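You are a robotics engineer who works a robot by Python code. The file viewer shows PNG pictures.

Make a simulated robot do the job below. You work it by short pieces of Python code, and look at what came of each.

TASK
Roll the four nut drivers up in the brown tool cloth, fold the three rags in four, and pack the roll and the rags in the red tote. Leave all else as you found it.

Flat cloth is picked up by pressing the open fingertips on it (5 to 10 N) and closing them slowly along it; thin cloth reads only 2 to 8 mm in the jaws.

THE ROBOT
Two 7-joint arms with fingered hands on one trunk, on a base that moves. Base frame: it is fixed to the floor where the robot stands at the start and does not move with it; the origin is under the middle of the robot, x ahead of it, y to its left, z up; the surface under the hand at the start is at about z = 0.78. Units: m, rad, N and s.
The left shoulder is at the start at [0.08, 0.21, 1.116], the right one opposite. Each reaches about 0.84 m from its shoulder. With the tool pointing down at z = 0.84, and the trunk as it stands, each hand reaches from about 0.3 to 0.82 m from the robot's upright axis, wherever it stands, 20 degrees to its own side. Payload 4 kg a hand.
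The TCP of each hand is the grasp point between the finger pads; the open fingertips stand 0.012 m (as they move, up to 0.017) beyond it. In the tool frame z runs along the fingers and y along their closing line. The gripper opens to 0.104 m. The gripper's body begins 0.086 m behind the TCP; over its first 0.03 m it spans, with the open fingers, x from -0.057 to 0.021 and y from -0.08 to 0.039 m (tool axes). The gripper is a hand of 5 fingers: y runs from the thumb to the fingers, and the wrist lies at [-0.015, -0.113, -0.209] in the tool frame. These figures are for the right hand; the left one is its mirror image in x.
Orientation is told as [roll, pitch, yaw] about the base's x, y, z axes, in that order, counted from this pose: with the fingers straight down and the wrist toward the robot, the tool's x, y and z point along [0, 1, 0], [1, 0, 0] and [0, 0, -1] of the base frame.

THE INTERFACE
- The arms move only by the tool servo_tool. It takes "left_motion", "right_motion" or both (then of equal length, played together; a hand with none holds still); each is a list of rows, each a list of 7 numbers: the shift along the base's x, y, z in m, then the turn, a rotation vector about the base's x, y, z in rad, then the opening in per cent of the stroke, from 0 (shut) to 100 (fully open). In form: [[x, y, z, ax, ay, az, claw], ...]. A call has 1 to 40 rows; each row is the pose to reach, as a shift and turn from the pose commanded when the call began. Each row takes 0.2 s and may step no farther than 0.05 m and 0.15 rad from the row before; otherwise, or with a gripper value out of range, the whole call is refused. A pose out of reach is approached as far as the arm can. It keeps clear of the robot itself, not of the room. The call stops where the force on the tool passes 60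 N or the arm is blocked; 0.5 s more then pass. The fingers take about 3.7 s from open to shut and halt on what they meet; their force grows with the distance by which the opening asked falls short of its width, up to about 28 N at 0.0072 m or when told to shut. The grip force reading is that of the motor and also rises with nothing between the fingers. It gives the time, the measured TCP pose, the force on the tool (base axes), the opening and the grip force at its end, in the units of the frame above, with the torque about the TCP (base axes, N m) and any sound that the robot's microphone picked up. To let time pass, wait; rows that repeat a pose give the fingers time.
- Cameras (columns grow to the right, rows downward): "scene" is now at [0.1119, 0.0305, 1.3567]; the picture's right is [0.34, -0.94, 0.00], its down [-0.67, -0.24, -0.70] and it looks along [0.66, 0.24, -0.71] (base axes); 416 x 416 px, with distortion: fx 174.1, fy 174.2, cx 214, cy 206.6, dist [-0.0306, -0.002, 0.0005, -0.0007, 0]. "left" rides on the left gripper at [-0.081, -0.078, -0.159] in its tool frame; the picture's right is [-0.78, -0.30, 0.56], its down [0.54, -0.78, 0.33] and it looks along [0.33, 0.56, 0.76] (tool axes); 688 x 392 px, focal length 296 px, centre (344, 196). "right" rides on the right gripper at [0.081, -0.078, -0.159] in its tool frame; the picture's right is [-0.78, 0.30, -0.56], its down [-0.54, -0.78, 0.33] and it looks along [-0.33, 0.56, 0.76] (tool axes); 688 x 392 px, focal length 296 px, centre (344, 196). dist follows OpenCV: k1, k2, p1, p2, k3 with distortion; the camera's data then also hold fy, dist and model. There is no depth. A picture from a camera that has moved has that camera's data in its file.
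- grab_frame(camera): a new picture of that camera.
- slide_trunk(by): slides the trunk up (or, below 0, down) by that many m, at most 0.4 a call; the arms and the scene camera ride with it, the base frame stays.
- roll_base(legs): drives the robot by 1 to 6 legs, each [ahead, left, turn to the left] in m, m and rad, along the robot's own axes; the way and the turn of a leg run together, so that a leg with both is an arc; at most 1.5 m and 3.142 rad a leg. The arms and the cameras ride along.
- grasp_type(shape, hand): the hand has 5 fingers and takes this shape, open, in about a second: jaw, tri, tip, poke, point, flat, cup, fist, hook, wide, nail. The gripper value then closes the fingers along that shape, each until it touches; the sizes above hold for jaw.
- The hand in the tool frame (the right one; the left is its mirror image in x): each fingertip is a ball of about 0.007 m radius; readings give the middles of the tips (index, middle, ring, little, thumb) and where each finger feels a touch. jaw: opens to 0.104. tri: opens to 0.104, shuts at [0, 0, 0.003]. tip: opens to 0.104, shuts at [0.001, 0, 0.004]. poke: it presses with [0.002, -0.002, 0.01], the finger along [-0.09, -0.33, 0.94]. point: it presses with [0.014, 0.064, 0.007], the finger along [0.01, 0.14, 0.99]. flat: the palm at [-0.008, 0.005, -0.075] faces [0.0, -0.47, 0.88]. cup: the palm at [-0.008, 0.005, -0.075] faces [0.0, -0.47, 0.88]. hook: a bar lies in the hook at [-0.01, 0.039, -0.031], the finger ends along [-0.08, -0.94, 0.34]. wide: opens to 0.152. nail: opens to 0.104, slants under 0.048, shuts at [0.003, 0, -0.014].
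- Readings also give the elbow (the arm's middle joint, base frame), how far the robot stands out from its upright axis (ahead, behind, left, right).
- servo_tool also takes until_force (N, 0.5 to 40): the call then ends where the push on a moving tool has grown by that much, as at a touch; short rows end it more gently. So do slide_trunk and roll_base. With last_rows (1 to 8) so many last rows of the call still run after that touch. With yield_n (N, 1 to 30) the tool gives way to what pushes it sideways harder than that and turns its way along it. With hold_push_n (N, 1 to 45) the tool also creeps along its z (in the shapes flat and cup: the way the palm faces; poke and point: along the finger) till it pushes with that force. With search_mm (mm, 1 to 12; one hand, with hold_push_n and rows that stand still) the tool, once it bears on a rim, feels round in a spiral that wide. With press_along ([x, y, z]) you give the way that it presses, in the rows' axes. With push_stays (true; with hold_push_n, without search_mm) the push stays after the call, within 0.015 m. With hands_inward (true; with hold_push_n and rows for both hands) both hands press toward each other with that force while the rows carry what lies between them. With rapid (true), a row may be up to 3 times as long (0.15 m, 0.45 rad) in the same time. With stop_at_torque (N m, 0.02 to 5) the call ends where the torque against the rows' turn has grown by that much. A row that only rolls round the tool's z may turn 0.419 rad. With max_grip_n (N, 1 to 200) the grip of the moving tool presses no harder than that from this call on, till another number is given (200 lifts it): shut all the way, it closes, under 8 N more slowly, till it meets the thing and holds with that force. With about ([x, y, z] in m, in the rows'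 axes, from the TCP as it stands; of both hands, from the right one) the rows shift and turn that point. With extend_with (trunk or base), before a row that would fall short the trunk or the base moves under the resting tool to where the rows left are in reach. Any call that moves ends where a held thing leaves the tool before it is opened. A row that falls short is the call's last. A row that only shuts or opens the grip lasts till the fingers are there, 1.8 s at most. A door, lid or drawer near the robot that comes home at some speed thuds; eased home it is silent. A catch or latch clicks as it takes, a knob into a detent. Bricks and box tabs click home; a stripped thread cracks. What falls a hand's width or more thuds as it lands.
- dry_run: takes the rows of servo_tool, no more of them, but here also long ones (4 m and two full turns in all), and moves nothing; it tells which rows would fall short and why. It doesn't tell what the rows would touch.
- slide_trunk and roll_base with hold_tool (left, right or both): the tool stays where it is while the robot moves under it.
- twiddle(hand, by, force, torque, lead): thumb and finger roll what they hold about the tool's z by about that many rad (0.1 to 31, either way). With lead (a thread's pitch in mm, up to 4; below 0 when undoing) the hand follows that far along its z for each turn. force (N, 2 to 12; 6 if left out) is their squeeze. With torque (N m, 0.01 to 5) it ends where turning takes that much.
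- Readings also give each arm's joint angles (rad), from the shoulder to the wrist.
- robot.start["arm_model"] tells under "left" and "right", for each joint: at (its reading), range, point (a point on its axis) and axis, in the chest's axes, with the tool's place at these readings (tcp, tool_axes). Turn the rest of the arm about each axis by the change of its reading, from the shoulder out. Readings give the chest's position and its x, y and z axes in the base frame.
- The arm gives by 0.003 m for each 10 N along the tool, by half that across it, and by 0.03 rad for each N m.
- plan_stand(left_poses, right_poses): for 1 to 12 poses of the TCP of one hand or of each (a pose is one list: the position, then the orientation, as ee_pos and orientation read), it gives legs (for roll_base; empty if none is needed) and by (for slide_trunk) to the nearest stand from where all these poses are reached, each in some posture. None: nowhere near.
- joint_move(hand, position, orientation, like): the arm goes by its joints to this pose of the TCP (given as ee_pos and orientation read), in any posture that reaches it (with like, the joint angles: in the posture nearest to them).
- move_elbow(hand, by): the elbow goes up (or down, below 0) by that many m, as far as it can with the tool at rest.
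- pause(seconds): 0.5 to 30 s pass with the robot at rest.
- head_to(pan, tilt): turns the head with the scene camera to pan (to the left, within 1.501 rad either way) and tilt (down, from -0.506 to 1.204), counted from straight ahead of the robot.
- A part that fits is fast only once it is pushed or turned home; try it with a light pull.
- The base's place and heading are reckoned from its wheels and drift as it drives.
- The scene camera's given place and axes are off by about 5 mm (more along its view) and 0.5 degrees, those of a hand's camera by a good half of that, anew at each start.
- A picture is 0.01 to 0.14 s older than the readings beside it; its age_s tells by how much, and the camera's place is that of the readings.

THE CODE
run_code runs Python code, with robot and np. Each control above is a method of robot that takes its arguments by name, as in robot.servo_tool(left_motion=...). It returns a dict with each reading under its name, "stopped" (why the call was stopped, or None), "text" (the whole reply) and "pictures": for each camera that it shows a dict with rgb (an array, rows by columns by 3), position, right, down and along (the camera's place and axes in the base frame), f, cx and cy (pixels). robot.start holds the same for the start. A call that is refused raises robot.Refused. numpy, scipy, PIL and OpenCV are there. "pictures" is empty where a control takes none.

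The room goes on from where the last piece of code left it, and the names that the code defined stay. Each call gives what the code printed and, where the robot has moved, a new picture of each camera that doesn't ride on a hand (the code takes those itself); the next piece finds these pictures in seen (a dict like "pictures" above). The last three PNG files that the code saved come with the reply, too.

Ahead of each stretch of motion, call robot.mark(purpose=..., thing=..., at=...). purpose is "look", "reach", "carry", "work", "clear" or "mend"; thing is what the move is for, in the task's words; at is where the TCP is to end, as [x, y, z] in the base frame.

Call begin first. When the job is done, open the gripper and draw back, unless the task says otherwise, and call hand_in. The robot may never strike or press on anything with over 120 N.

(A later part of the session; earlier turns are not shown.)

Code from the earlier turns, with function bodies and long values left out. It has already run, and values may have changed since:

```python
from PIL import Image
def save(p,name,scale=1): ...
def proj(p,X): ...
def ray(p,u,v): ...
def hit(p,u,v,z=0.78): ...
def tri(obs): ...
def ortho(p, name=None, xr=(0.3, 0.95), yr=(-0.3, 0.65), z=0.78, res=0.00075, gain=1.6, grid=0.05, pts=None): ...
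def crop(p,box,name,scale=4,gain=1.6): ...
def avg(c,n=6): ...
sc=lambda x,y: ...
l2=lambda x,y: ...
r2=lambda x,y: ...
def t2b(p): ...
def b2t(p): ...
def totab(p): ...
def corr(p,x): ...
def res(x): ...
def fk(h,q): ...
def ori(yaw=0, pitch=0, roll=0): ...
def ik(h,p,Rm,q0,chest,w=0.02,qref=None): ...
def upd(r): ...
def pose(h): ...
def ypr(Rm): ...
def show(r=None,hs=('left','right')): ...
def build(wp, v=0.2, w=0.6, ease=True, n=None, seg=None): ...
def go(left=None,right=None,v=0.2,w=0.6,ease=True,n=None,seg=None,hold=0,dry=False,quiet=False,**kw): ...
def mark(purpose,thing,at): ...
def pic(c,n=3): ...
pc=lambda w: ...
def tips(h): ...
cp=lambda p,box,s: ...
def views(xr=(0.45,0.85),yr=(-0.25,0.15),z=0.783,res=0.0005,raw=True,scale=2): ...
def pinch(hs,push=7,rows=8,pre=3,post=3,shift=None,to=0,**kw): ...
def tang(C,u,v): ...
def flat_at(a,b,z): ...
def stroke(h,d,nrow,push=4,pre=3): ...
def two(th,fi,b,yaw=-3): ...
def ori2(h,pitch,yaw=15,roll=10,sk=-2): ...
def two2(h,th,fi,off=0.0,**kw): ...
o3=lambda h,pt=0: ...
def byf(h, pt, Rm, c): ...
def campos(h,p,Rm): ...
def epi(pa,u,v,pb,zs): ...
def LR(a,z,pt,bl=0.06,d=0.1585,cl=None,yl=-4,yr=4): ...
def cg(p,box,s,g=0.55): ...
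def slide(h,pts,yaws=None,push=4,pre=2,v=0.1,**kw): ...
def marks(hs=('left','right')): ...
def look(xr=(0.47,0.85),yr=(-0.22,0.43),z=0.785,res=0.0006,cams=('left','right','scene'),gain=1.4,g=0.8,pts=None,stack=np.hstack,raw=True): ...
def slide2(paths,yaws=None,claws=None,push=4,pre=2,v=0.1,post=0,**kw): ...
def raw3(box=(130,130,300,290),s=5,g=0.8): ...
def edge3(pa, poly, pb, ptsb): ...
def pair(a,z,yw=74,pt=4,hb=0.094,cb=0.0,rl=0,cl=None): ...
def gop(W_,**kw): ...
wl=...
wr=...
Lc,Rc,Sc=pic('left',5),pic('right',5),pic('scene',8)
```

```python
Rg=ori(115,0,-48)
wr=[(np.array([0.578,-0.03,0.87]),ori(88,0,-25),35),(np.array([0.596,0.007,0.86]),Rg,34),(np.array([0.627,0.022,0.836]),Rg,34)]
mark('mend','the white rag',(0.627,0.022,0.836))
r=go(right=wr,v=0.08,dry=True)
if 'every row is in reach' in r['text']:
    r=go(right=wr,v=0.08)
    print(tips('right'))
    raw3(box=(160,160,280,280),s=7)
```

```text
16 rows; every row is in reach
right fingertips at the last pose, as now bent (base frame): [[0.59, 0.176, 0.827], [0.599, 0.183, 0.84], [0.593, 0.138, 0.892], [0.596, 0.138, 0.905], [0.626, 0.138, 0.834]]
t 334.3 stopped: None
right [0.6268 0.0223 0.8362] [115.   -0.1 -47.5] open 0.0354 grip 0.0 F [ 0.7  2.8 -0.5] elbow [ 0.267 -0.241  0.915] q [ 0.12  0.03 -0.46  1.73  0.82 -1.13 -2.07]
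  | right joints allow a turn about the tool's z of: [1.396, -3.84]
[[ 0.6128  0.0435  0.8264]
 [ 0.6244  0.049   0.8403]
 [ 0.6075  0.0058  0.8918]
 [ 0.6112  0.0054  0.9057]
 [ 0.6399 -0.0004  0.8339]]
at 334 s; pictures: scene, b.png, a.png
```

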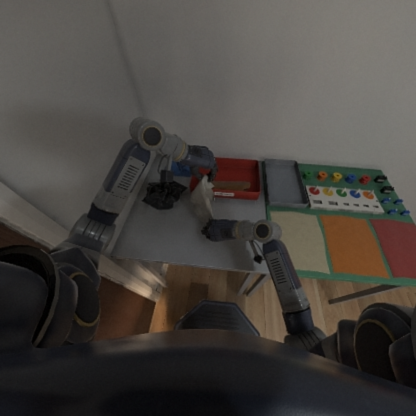

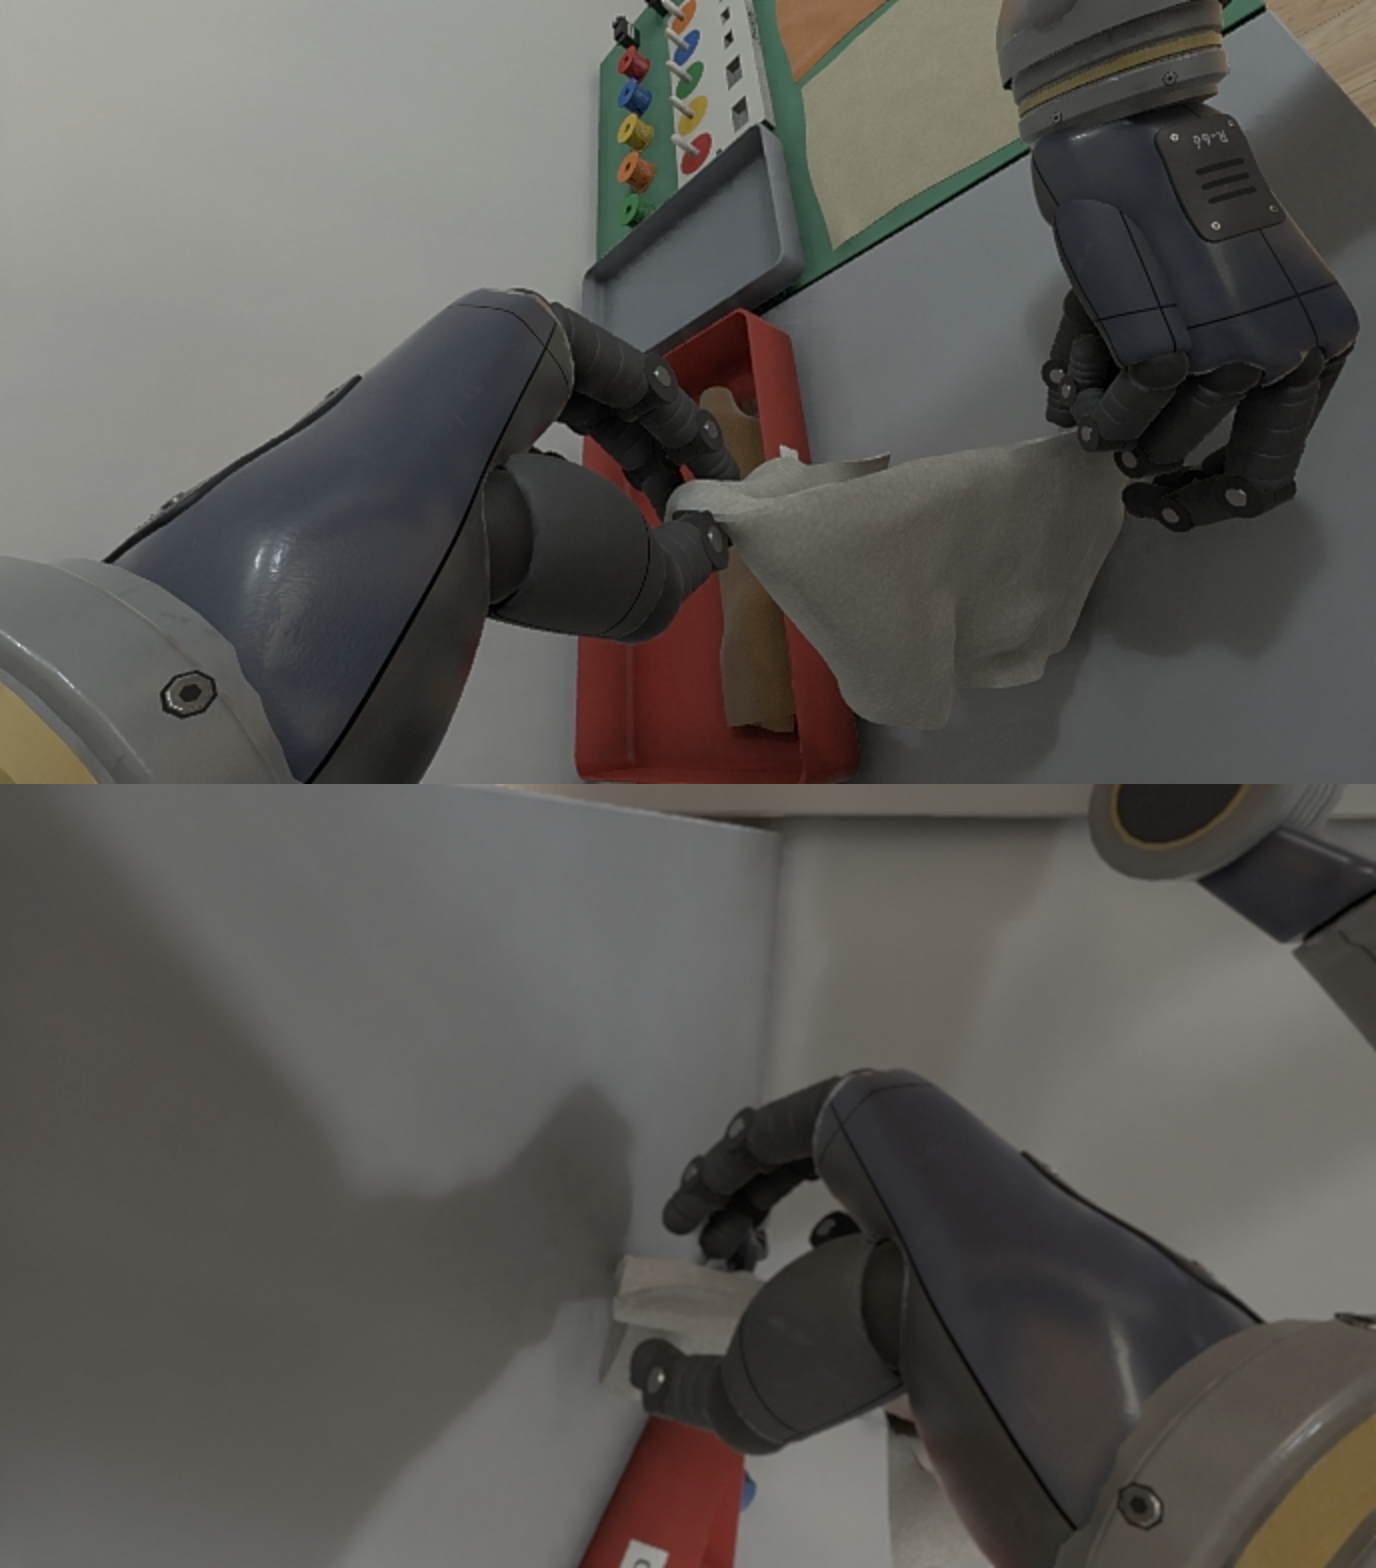

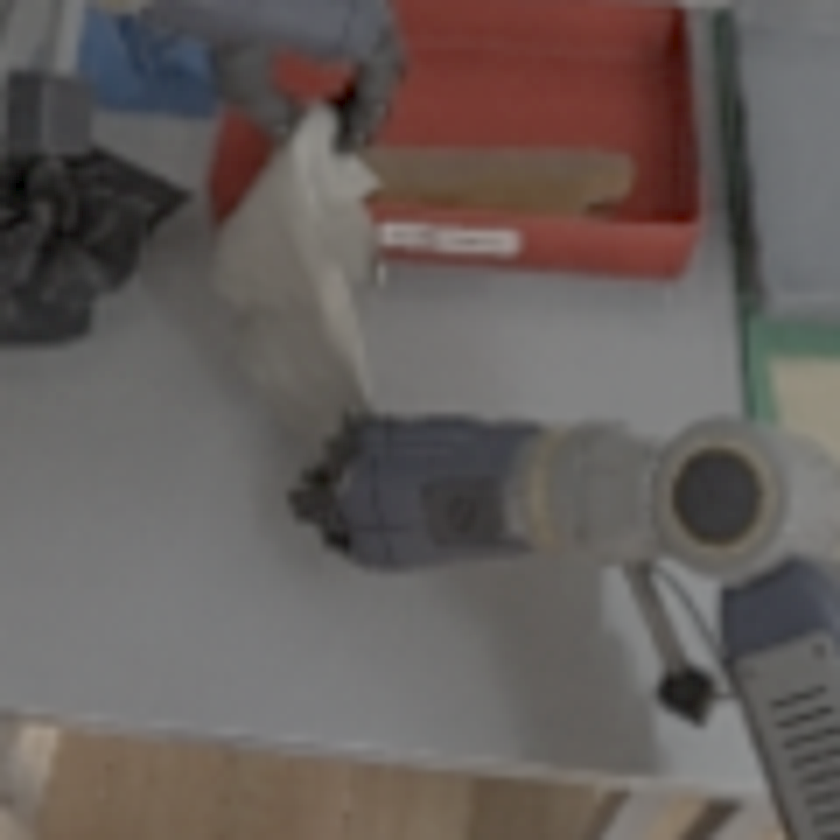

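```python
pr,Rr=pose('right')
r=go(right=[(pr+Rr@np.array([0,0,0.003]),None,0)],n=6,hold=5,max_grip_n=15)
mark('mend','the white rag',(0.55,0.06,0.945))
wr=[(np.array([0.585,0.04,0.875]),ori(104,0,-35),None),(np.array([0.553,0.06,0.945]),ori(90,0,-12),None)]
wl=[(np.array([0.745,0.06,1.0]),ori(-80,3,16),None),(np.array([0.765,0.06,0.95]),ori(-86,0,20),None)]
r=go(left=wl,right=wr,v=0.09,hold=2)
raw3(box=(150,140,290,280),s=6)
```

```text
t 338.0 stopped: None
right [0.6287 0.0233 0.8346] [115.   -0.1 -47.6] open 0.0072 grip 15.2 F [0.8 2.9 0.2] elbow [ 0.269 -0.241  0.915] q [ 0.12  0.04 -0.46  1.72  0.82 -1.12 -2.07]
  | left_mean force: [-0.59, -1.23, -1.55]
  | right_mean force: [0.2, 3.01, 0.15]
  | right joints allow a turn about the tool's z of: [1.396, -3.84]
t 340.4 stopped: None
left [0.7648 0.0595 0.9501] [-86.1   0.1  20.2] open 0.0078 grip 15.0 F [-0.1 -1.1  0.9] elbow [0.469 0.319 1.026] q [ 0.53  0.93 -0.96  1.44  1.14 -1.32 -1.06]
right [0.5538 0.06   0.9449] [ 89.9  -0.2 -12.3] open 0.0067 grip 15.1 F [ 0.5  1.5 -0.4] elbow [ 0.397 -0.224  0.94 ] q [-0.16  0.46 -0.57  1.93  0.56 -1.66 -0.63]
  | left_mean force: [0.03, -1.24, 0.79]
  | right_mean force: [0.22, 1.63, -0.52]
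  | left joints allow a turn about the tool's z of: [2.269, -1.396]
  | right joints allow a turn about the tool's z of: [4.189, -3.142]
at 341 s; pictures: scene, b.png, a.png
```

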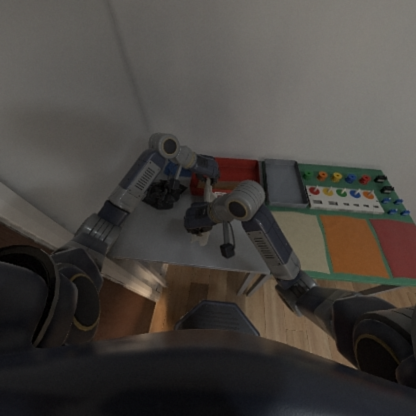

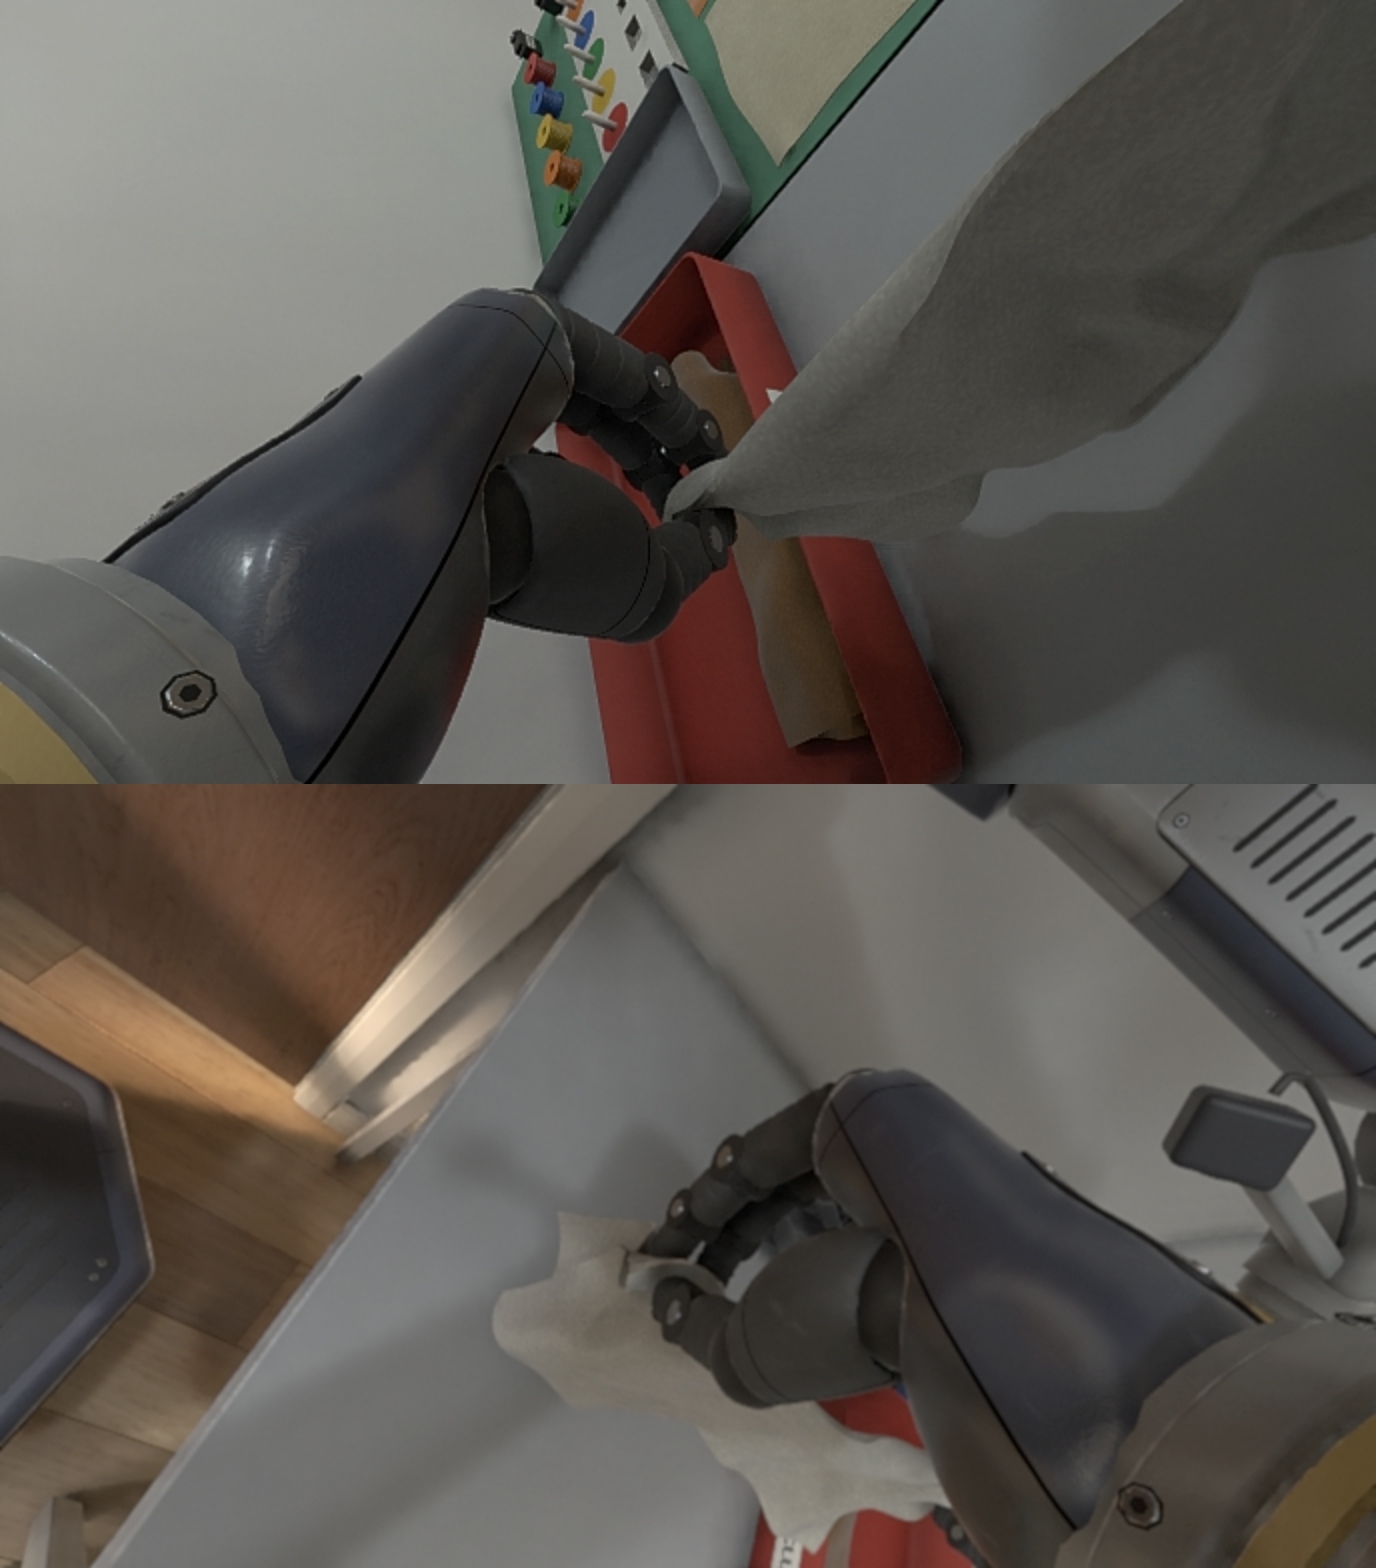

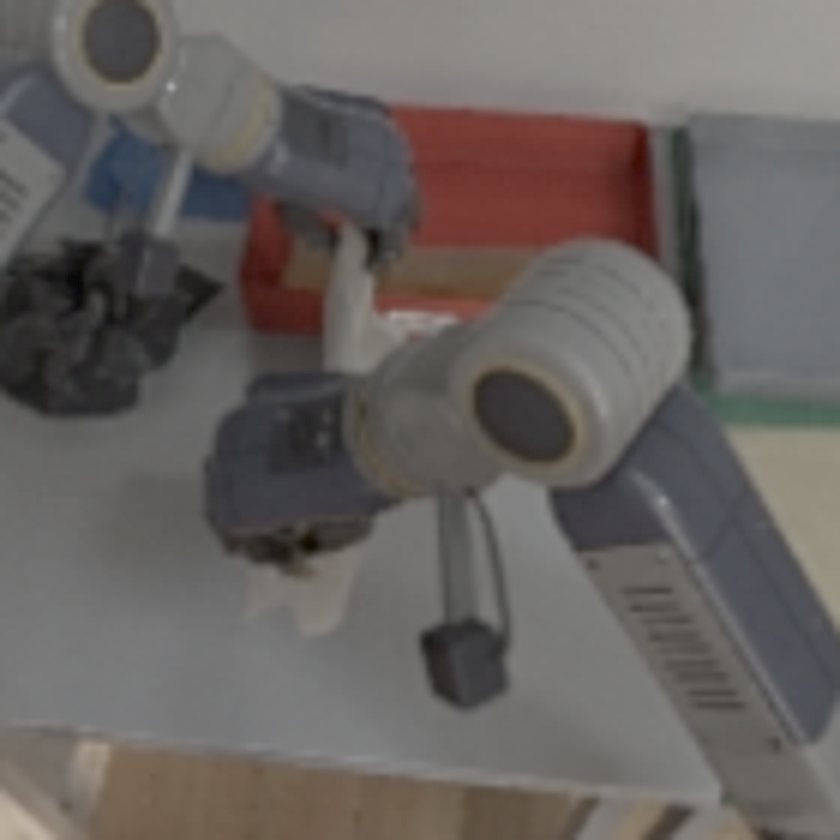

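```python
def inl(b,z,af=0.77,an=0.547,cl=None,rl=18,rr=-10,pt=0):
    return (np.array([af,b,z+0.003]),ori(-88,-pt,rl),cl),(np.array([an,b,z]),ori(90,pt,rr),cl)
mark('mend','the white rag',(0.547,-0.09,0.808))
r=gop([inl(0.066,0.918),inl(0.03,0.892),inl(-0.03,0.85),inl(-0.09,0.812)],v=0.09)
look(xr=(0.5,0.82),yr=(-0.16,0.16),z=0.79,res=0.0006,cams=('left','right','scene'),stack=np.hstack)
```

```text
t 345.1 stopped: None
left [ 0.7701 -0.0903  0.8147] [-87.9  -0.1  18.2] open 0.0078 grip 15.4 F [-0.6 -0.3 -1.8] elbow [0.491 0.225 1.009] q [ 0.09  0.85 -1.01  1.01  1.04 -0.92 -1.06]
right [ 0.5469 -0.0897  0.8116] [90.   0.1 -9.8] open 0.0067 grip 15.0 F [-0.   2.7 -0.1] elbow [ 0.243 -0.231  0.918] q [ 0.24 -0.05 -0.34  1.9   0.61 -1.6  -1.42]
  | left joints allow a turn about the tool's z of: [1.047, -2.967]
  | right joints allow a turn about the tool's z of: [1.047, -3.84]
at 345 s; pictures: scene, a.png, b.png
```

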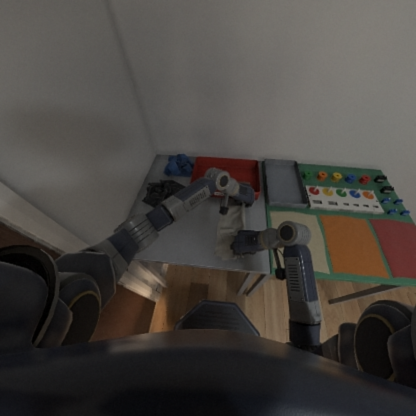

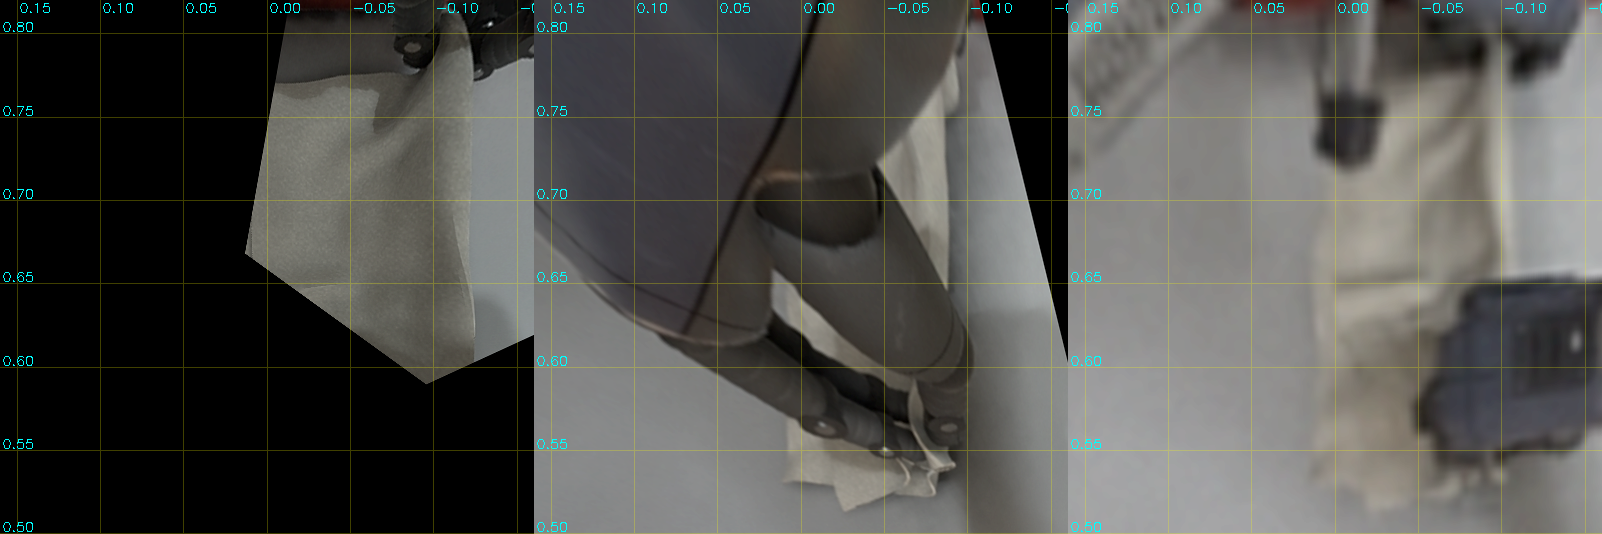

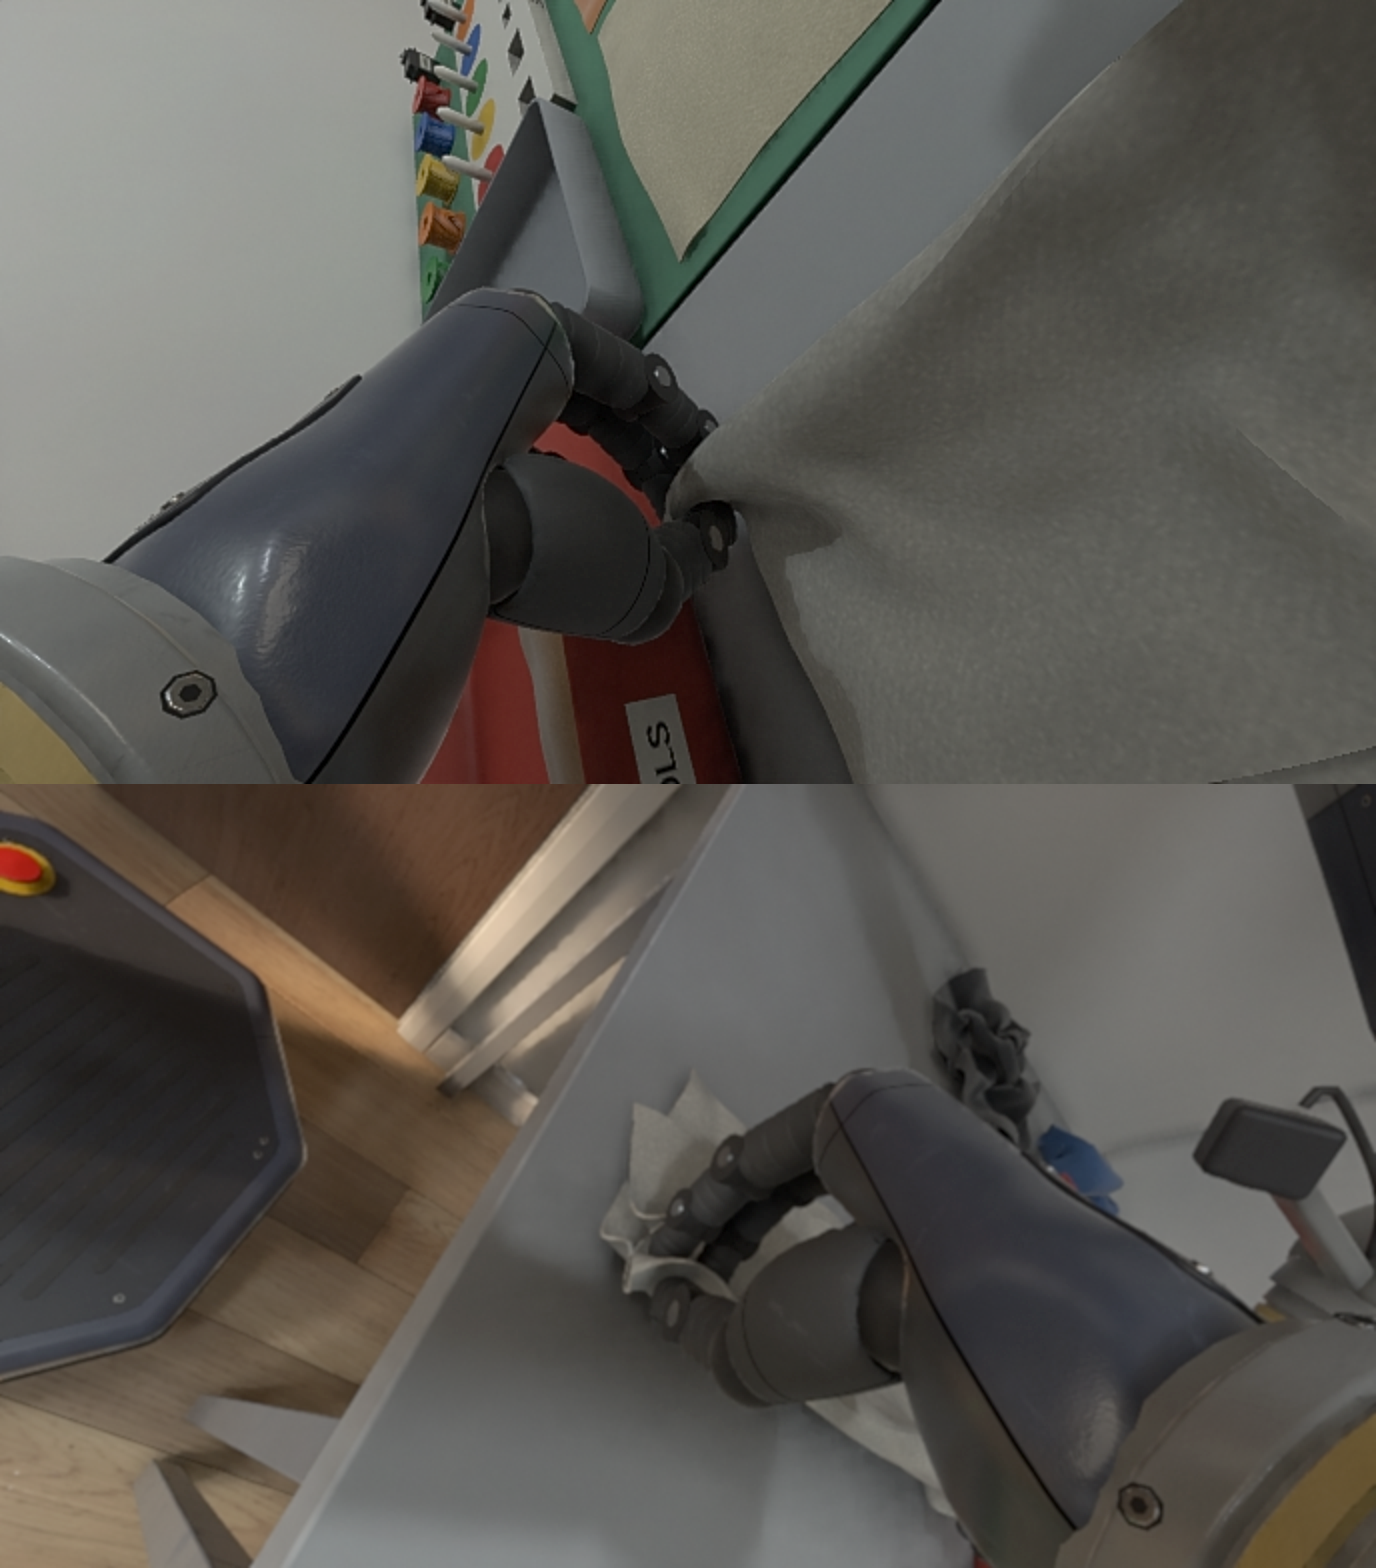

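```python
mark('clear','the white rag',(0.56,-0.16,0.88))
wl=[(np.array([0.772,-0.098,0.812]),None,22),(np.array([0.772,-0.11,0.835]),None,36),(np.array([0.745,-0.06,0.885]),ori(-70,0,10),44),(np.array([0.69,0.04,0.89]),ori(-45,0,0),52)]
wr=[(np.array([0.545,-0.10,0.808]),None,22),(np.array([0.543,-0.125,0.825]),None,36),(np.array([0.555,-0.155,0.87]),ori(70,0,-4),44),(np.array([0.59,-0.165,0.885]),ori(48,0,0),52)]
r=go(left=wl,right=wr,seg=[0.9,0.6,0.8,0.9])
look(xr=(0.48,0.82),yr=(-0.17,0.09),z=0.785,res=0.0005,cams=('left','right','scene'),stack=np.hstack)
```

```text
t 349.0 stopped: None
left [0.6897 0.0404 0.8898] [-45.2   0.2  -0.3] open 0.0531 grip 0.1 F [-0.2 -3.  -0.4] elbow [0.401 0.289 0.962] q [ 0.58  0.6  -1.01  1.7   0.68 -1.35 -0.19]
right [ 0.5899 -0.1652  0.8848] [48.1 -0.1  0.1] open 0.0531 grip 0.1 F [-0.9  1.2  0.4] elbow [ 0.283 -0.239  0.916] q [ 0.31  0.09 -0.21  2.06  0.53 -1.7  -0.74]
  | left joints allow a turn about the tool's z of: [2.967, -1.571]
  | right joints allow a turn about the tool's z of: [1.745, -3.316]
at 349 s; pictures: scene, a.png, b.png
```

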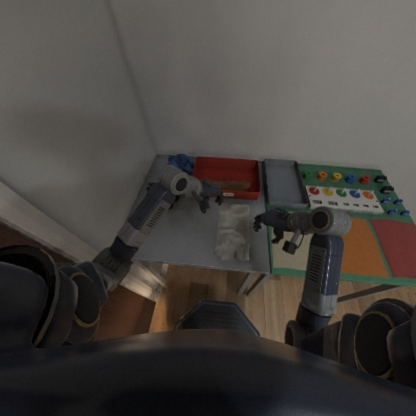

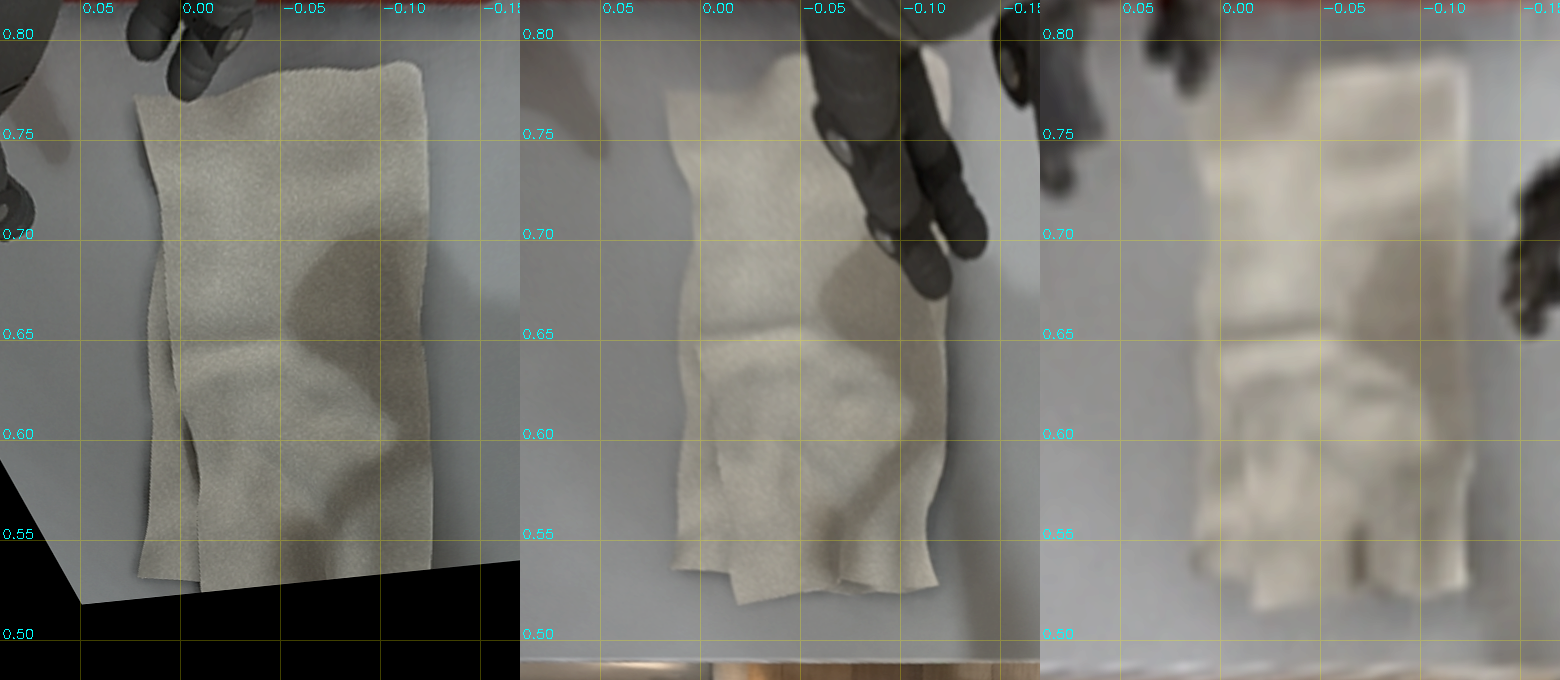

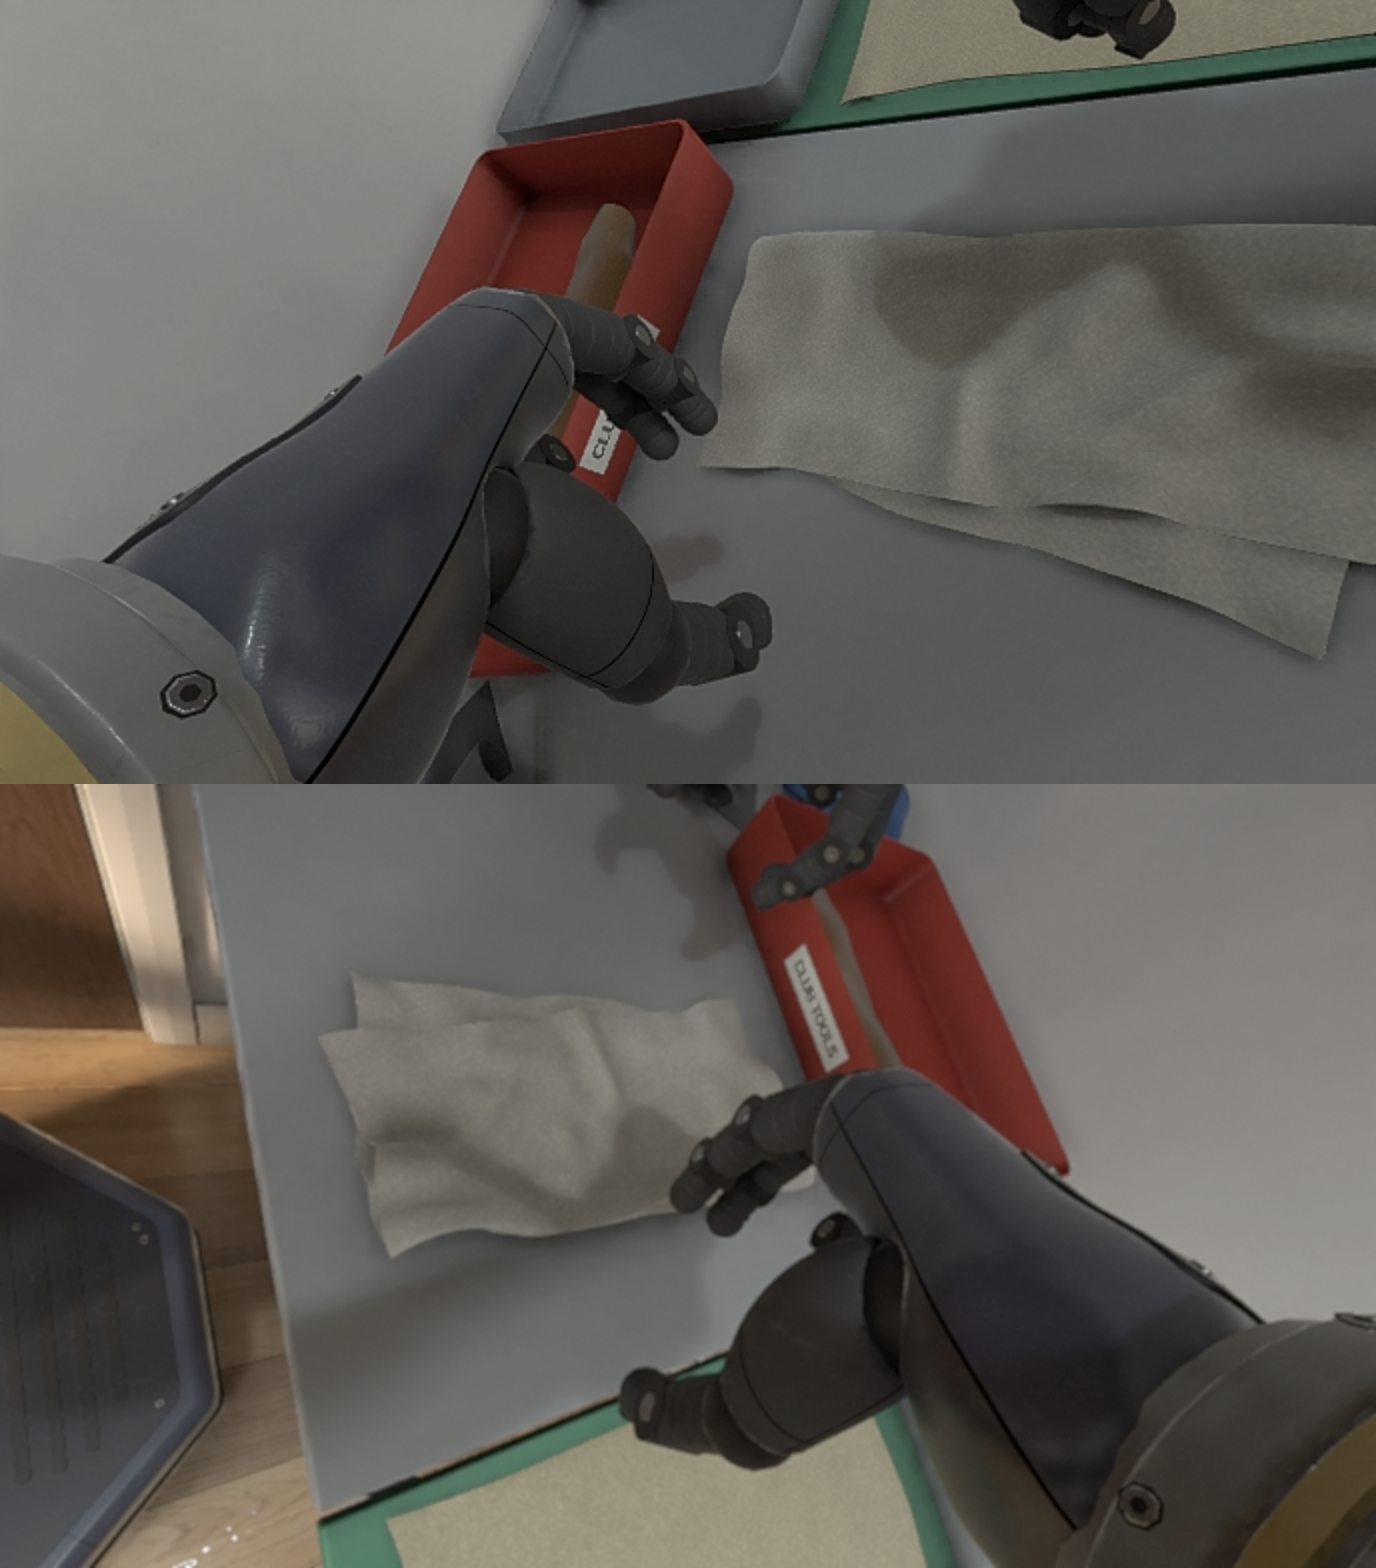

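```python
def byth(h,pt,Rm,c):
    y=-(0.104*c/200+0.0075)
    return (np.array(pt)-Rm@np.array([0,y,0.0033]),Rm,c)
Rm=ori(-15,14,0)
mark('mend','the white rag',byth('left',(0.522,-0.026,0.79),Rm,52)[0])
r=go(left=[(np.array([0.60,-0.005,0.86]),ori(-25,8,0),52),byth('left',(0.523,-0.026,0.815),Rm,52),byth('left',(0.5225,-0.026,0.792),Rm,52)],v=0.14)
print(tips('left')[[0,1,4]])
look(xr=(0.48,0.62),yr=(-0.14,0.06),z=0.783,res=0.0003,cams=('left','right'),stack=np.hstack,pts=marks(('left',)),raw=False)
```

```text
t 351.1 stopped: None
left [ 0.5538 -0.0351  0.8044] [-14.9  14.1  -0.1] open 0.0531 grip 0.1 F [-1.  -1.   2.1] elbow [0.12  0.126 0.967] q [ 0.46 -0.55 -0.92  1.91 -0.58 -0.67  0.2 ]
  | left joints allow a turn about the tool's z of: [5.061, 0.0]
[[ 0.5847 -0.0521  0.8085]
 [ 0.5887 -0.0353  0.8087]
 [ 0.5211 -0.0271  0.7927]]
at 351 s; pictures: scene, a.png
```

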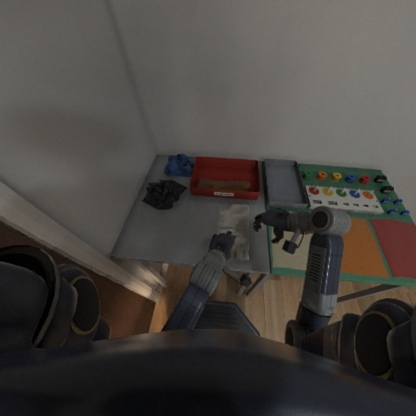

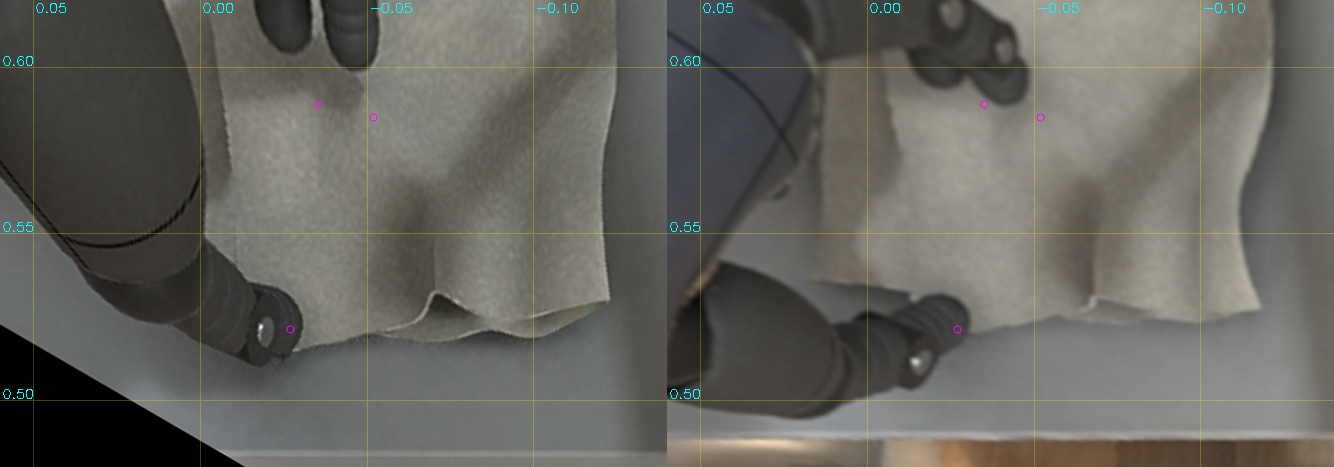

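```python
r=stroke('left',np.array([0.002,0.03,0]),5,push=4,pre=3)
look(xr=(0.48,0.62),yr=(-0.14,0.06),z=0.783,res=0.0003,cams=('left','right'),stack=np.hstack,pts=marks(('left',)),raw=False)
```

```text
t 353.2 stopped: None
left [ 0.5575 -0.0059  0.8013] [-14.9  14.   -0.2] open 0.0528 grip 0.2 F [-1.4 -2.   5.2] elbow [0.119 0.141 0.964] q [ 0.37 -0.53 -0.76  1.95 -0.44 -0.66  0.11]
  | left joints allow a turn about the tool's z of: [5.236, 0.0]
at 353 s; pictures: scene, a.png
```

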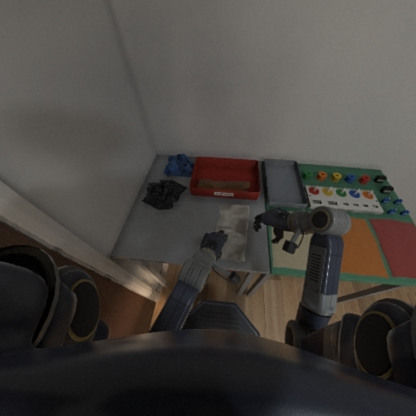

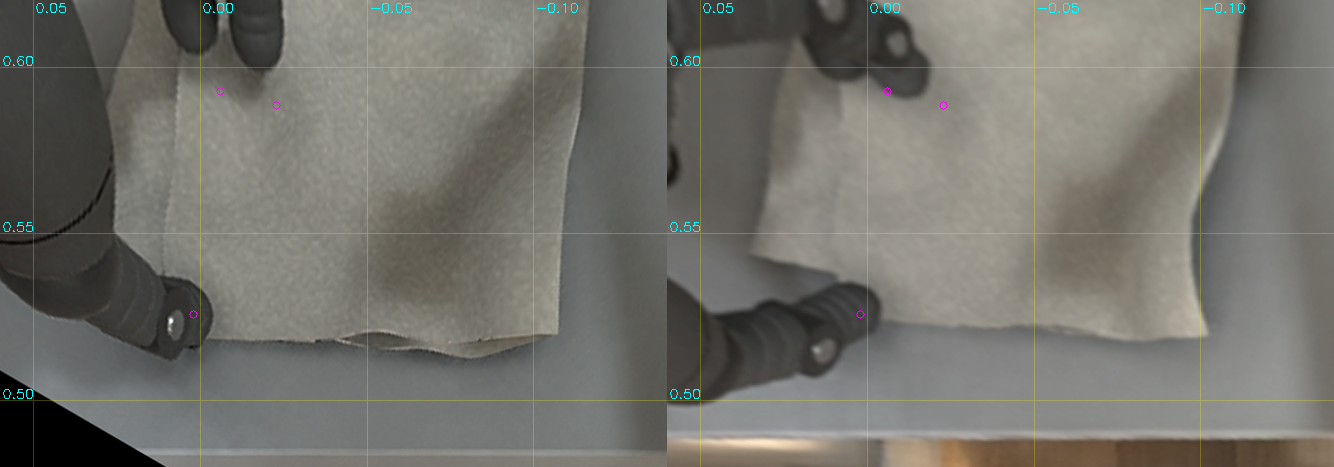

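```python
def side(h,a,b,z,pt,cl,yaw=9,roll=18,sk=0):
    return (np.array([a,b,z]),ori2(h,pt,yaw=yaw,roll=roll,sk=sk),cl)
for pt in(0,1,2,3):
    Rm=ori2('right',pt,yaw=9,roll=18,sk=0)
    print(pt,[(Rm@np.array(v)).round(4).tolist() for v in([0.0087,0.039,0.004],[-0.0088,0.039,0.004],[0,-0.039,0.0033])])
mark('reach','the white rag',(0.653,-0.009,0.795))
pl,Rl=pose('left')
wl=[(pl+[0.003,0.002,0.025],None,54),side('left',0.62,0.003,0.845,5,58,12,12),side('left',0.652,-0.008,0.825,2.5,60)]
wr=[(np.array([0.60,-0.16,0.88]),ori(40,0,4),54),side('right',0.635,-0.125,0.855,2,58,20,13),side('right',0.652,-0.105,0.825,2.5,60)]
r=go(left=wl,right=wr,v=0.1,dry=True)
r=go(left=wl,right=wr,v=0.1)
look(xr=(0.50,0.81),yr=(-0.16,0.06),z=0.785,res=0.0005,cams=('left','right','scene'),stack=np.hstack,pts=marks(),raw=False)
```

```text
0 [[0.037, 0.0155, -0.0011], [0.0396, -0.0009, -0.0065], [-0.0387, -0.0051, -0.0031]]
1 [[0.037, 0.0155, -0.0005], [0.0397, -0.0009, -0.0058], [-0.0386, -0.0051, -0.0038]]
2 [[0.037, 0.0155, 0.0002], [0.0398, -0.0009, -0.0051], [-0.0385, -0.0051, -0.0045]]
3 [[0.037, 0.0155, 0.0008], [0.0399, -0.0009, -0.0044], [-0.0385, -0.0051, -0.0052]]
8 rows; every row is in reach
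left fingertips at the last pose, as now bent (base frame): [[0.673, 0.127, 0.823], [0.672, 0.144, 0.818], [0.627, 0.174, 0.868], [0.624, 0.187, 0.871], [0.604, 0.131, 0.819]]
right fingertips at the last pose, as now bent (base frame): [[0.687, 0.061, 0.825], [0.694, 0.045, 0.82], [0.666, -0.002, 0.869], [0.669, -0.014, 0.873], [0.627, 0.027, 0.82]]
t 355.2 stopped: None
left [ 0.6517 -0.0072  0.8231] [ -8.9   2.3 -17.4] open 0.0606 grip 0.1 F [-1.8 -0.   0.4] elbow [0.285 0.211 0.916] q [ 0.51  0.1  -0.93  1.78  0.14 -1.09  0.38]
right [ 0.6527 -0.1043  0.8244] [ 8.9  2.6 17.7] open 0.0612 grip 0.0 F [0.7 1.  1.5] elbow [ 0.26  -0.236  0.916] q [ 0.17  0.01 -0.29  1.83  0.29 -1.14  0.04]
  | left joints allow a turn about the tool's z of: [3.491, -2.269]
  | right joints allow a turn about the tool's z of: [1.571, -3.491]
at 355 s; pictures: scene, a.png
```

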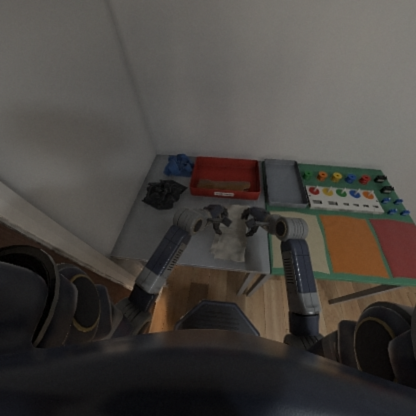

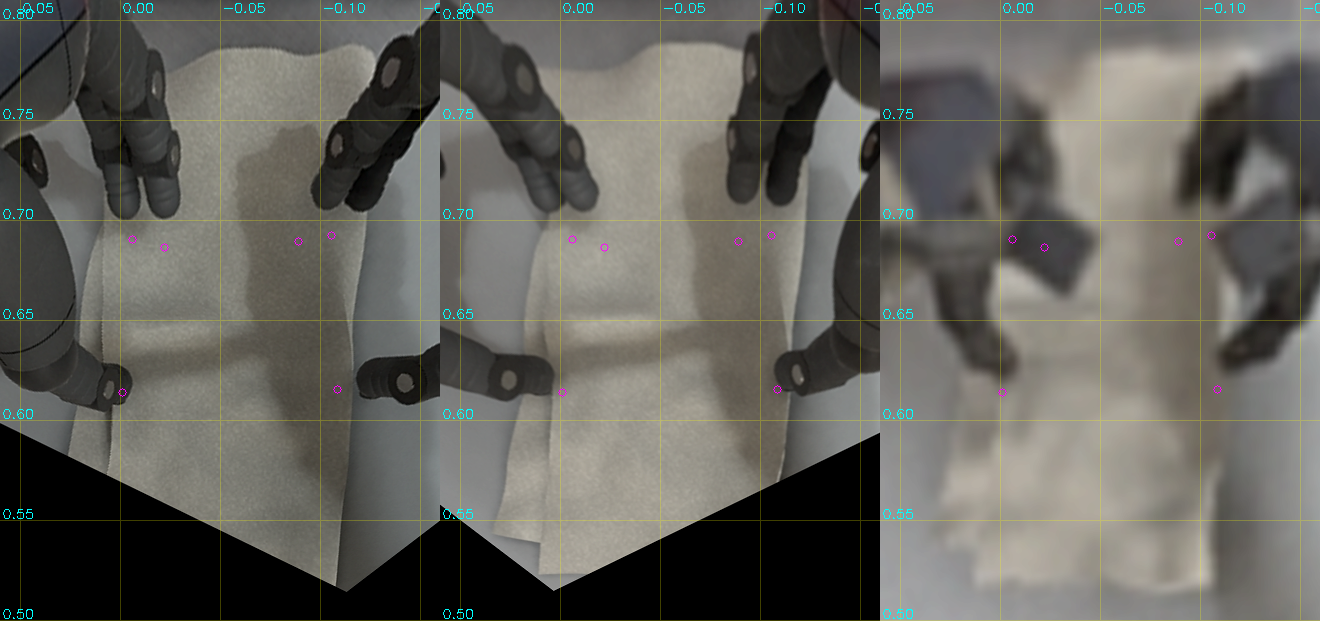

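```python
r=go(left=[side('left',0.652,-0.009,0.7965,2.5,60)],right=[side('right',0.652,-0.1035,0.7965,2.5,60)],v=0.06)
mark('work','the white rag',(0.652,-0.009,0.795))
r=pinch(('left','right'),push=7,rows=13,pre=2,post=3,max_grip_n=15)
print(tips('left')[[0,1,4]],tips('right')[[0,1,4]])
raw3(box=(180,180,280,280),s=8)
```

```text
t 356.4 stopped: None
left [ 0.6517 -0.009   0.7963] [ -9.    2.5 -17.8] open 0.0606 grip 0.1 F [-0.7 -1.   1.5] elbow [0.274 0.204 0.916] q [ 0.52  0.06 -0.92  1.7   0.14 -1.    0.33]
right [ 0.6515 -0.1035  0.7969] [ 9.   2.5 17.4] open 0.0612 grip 0.1 F [1.2 0.5 1.2] elbow [ 0.251 -0.234  0.916] q [ 0.16 -0.02 -0.29  1.76  0.3  -1.05  0.01]
  | left joints allow a turn about the tool's z of: [3.491, -2.443]
  | right joints allow a turn about the tool's z of: [1.745, -3.316]
t 364.5 stopped: None
left [ 0.6532 -0.0112  0.794 ] [ -9.    3.  -17.8] open 0.0099 grip 14.9 F [ 0.2 -1.3  8. ] elbow [0.275 0.204 0.916] q [ 0.51  0.06 -0.92  1.69  0.14 -0.98  0.34]
right [ 0.6534 -0.1001  0.7933] [ 9.   3.2 17.4] open 0.0116 grip 14.6 F [1.6 2.1 7.7] elbow [ 0.251 -0.235  0.916] q [ 0.16 -0.02 -0.29  1.74  0.3  -1.03  0.01]
  | left_mean force: [0.18, -1.23, 7.25]
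  | right_mean force: [1.58, 1.39, 6.98]
  | left joints allow a turn about the tool's z of: [3.491, -2.443]
  | right joints allow a turn about the tool's z of: [1.92, -3.316]
[[ 0.6641 -0.0215  0.7943]
 [ 0.6647 -0.0057  0.7906]
 [ 0.6479 -0.012   0.793 ]] [[ 0.6628 -0.0902  0.7934]
 [ 0.6654 -0.1059  0.7889]
 [ 0.6493 -0.0986  0.793 ]]
at 365 s; pictures: scene, b.png, a.png
```

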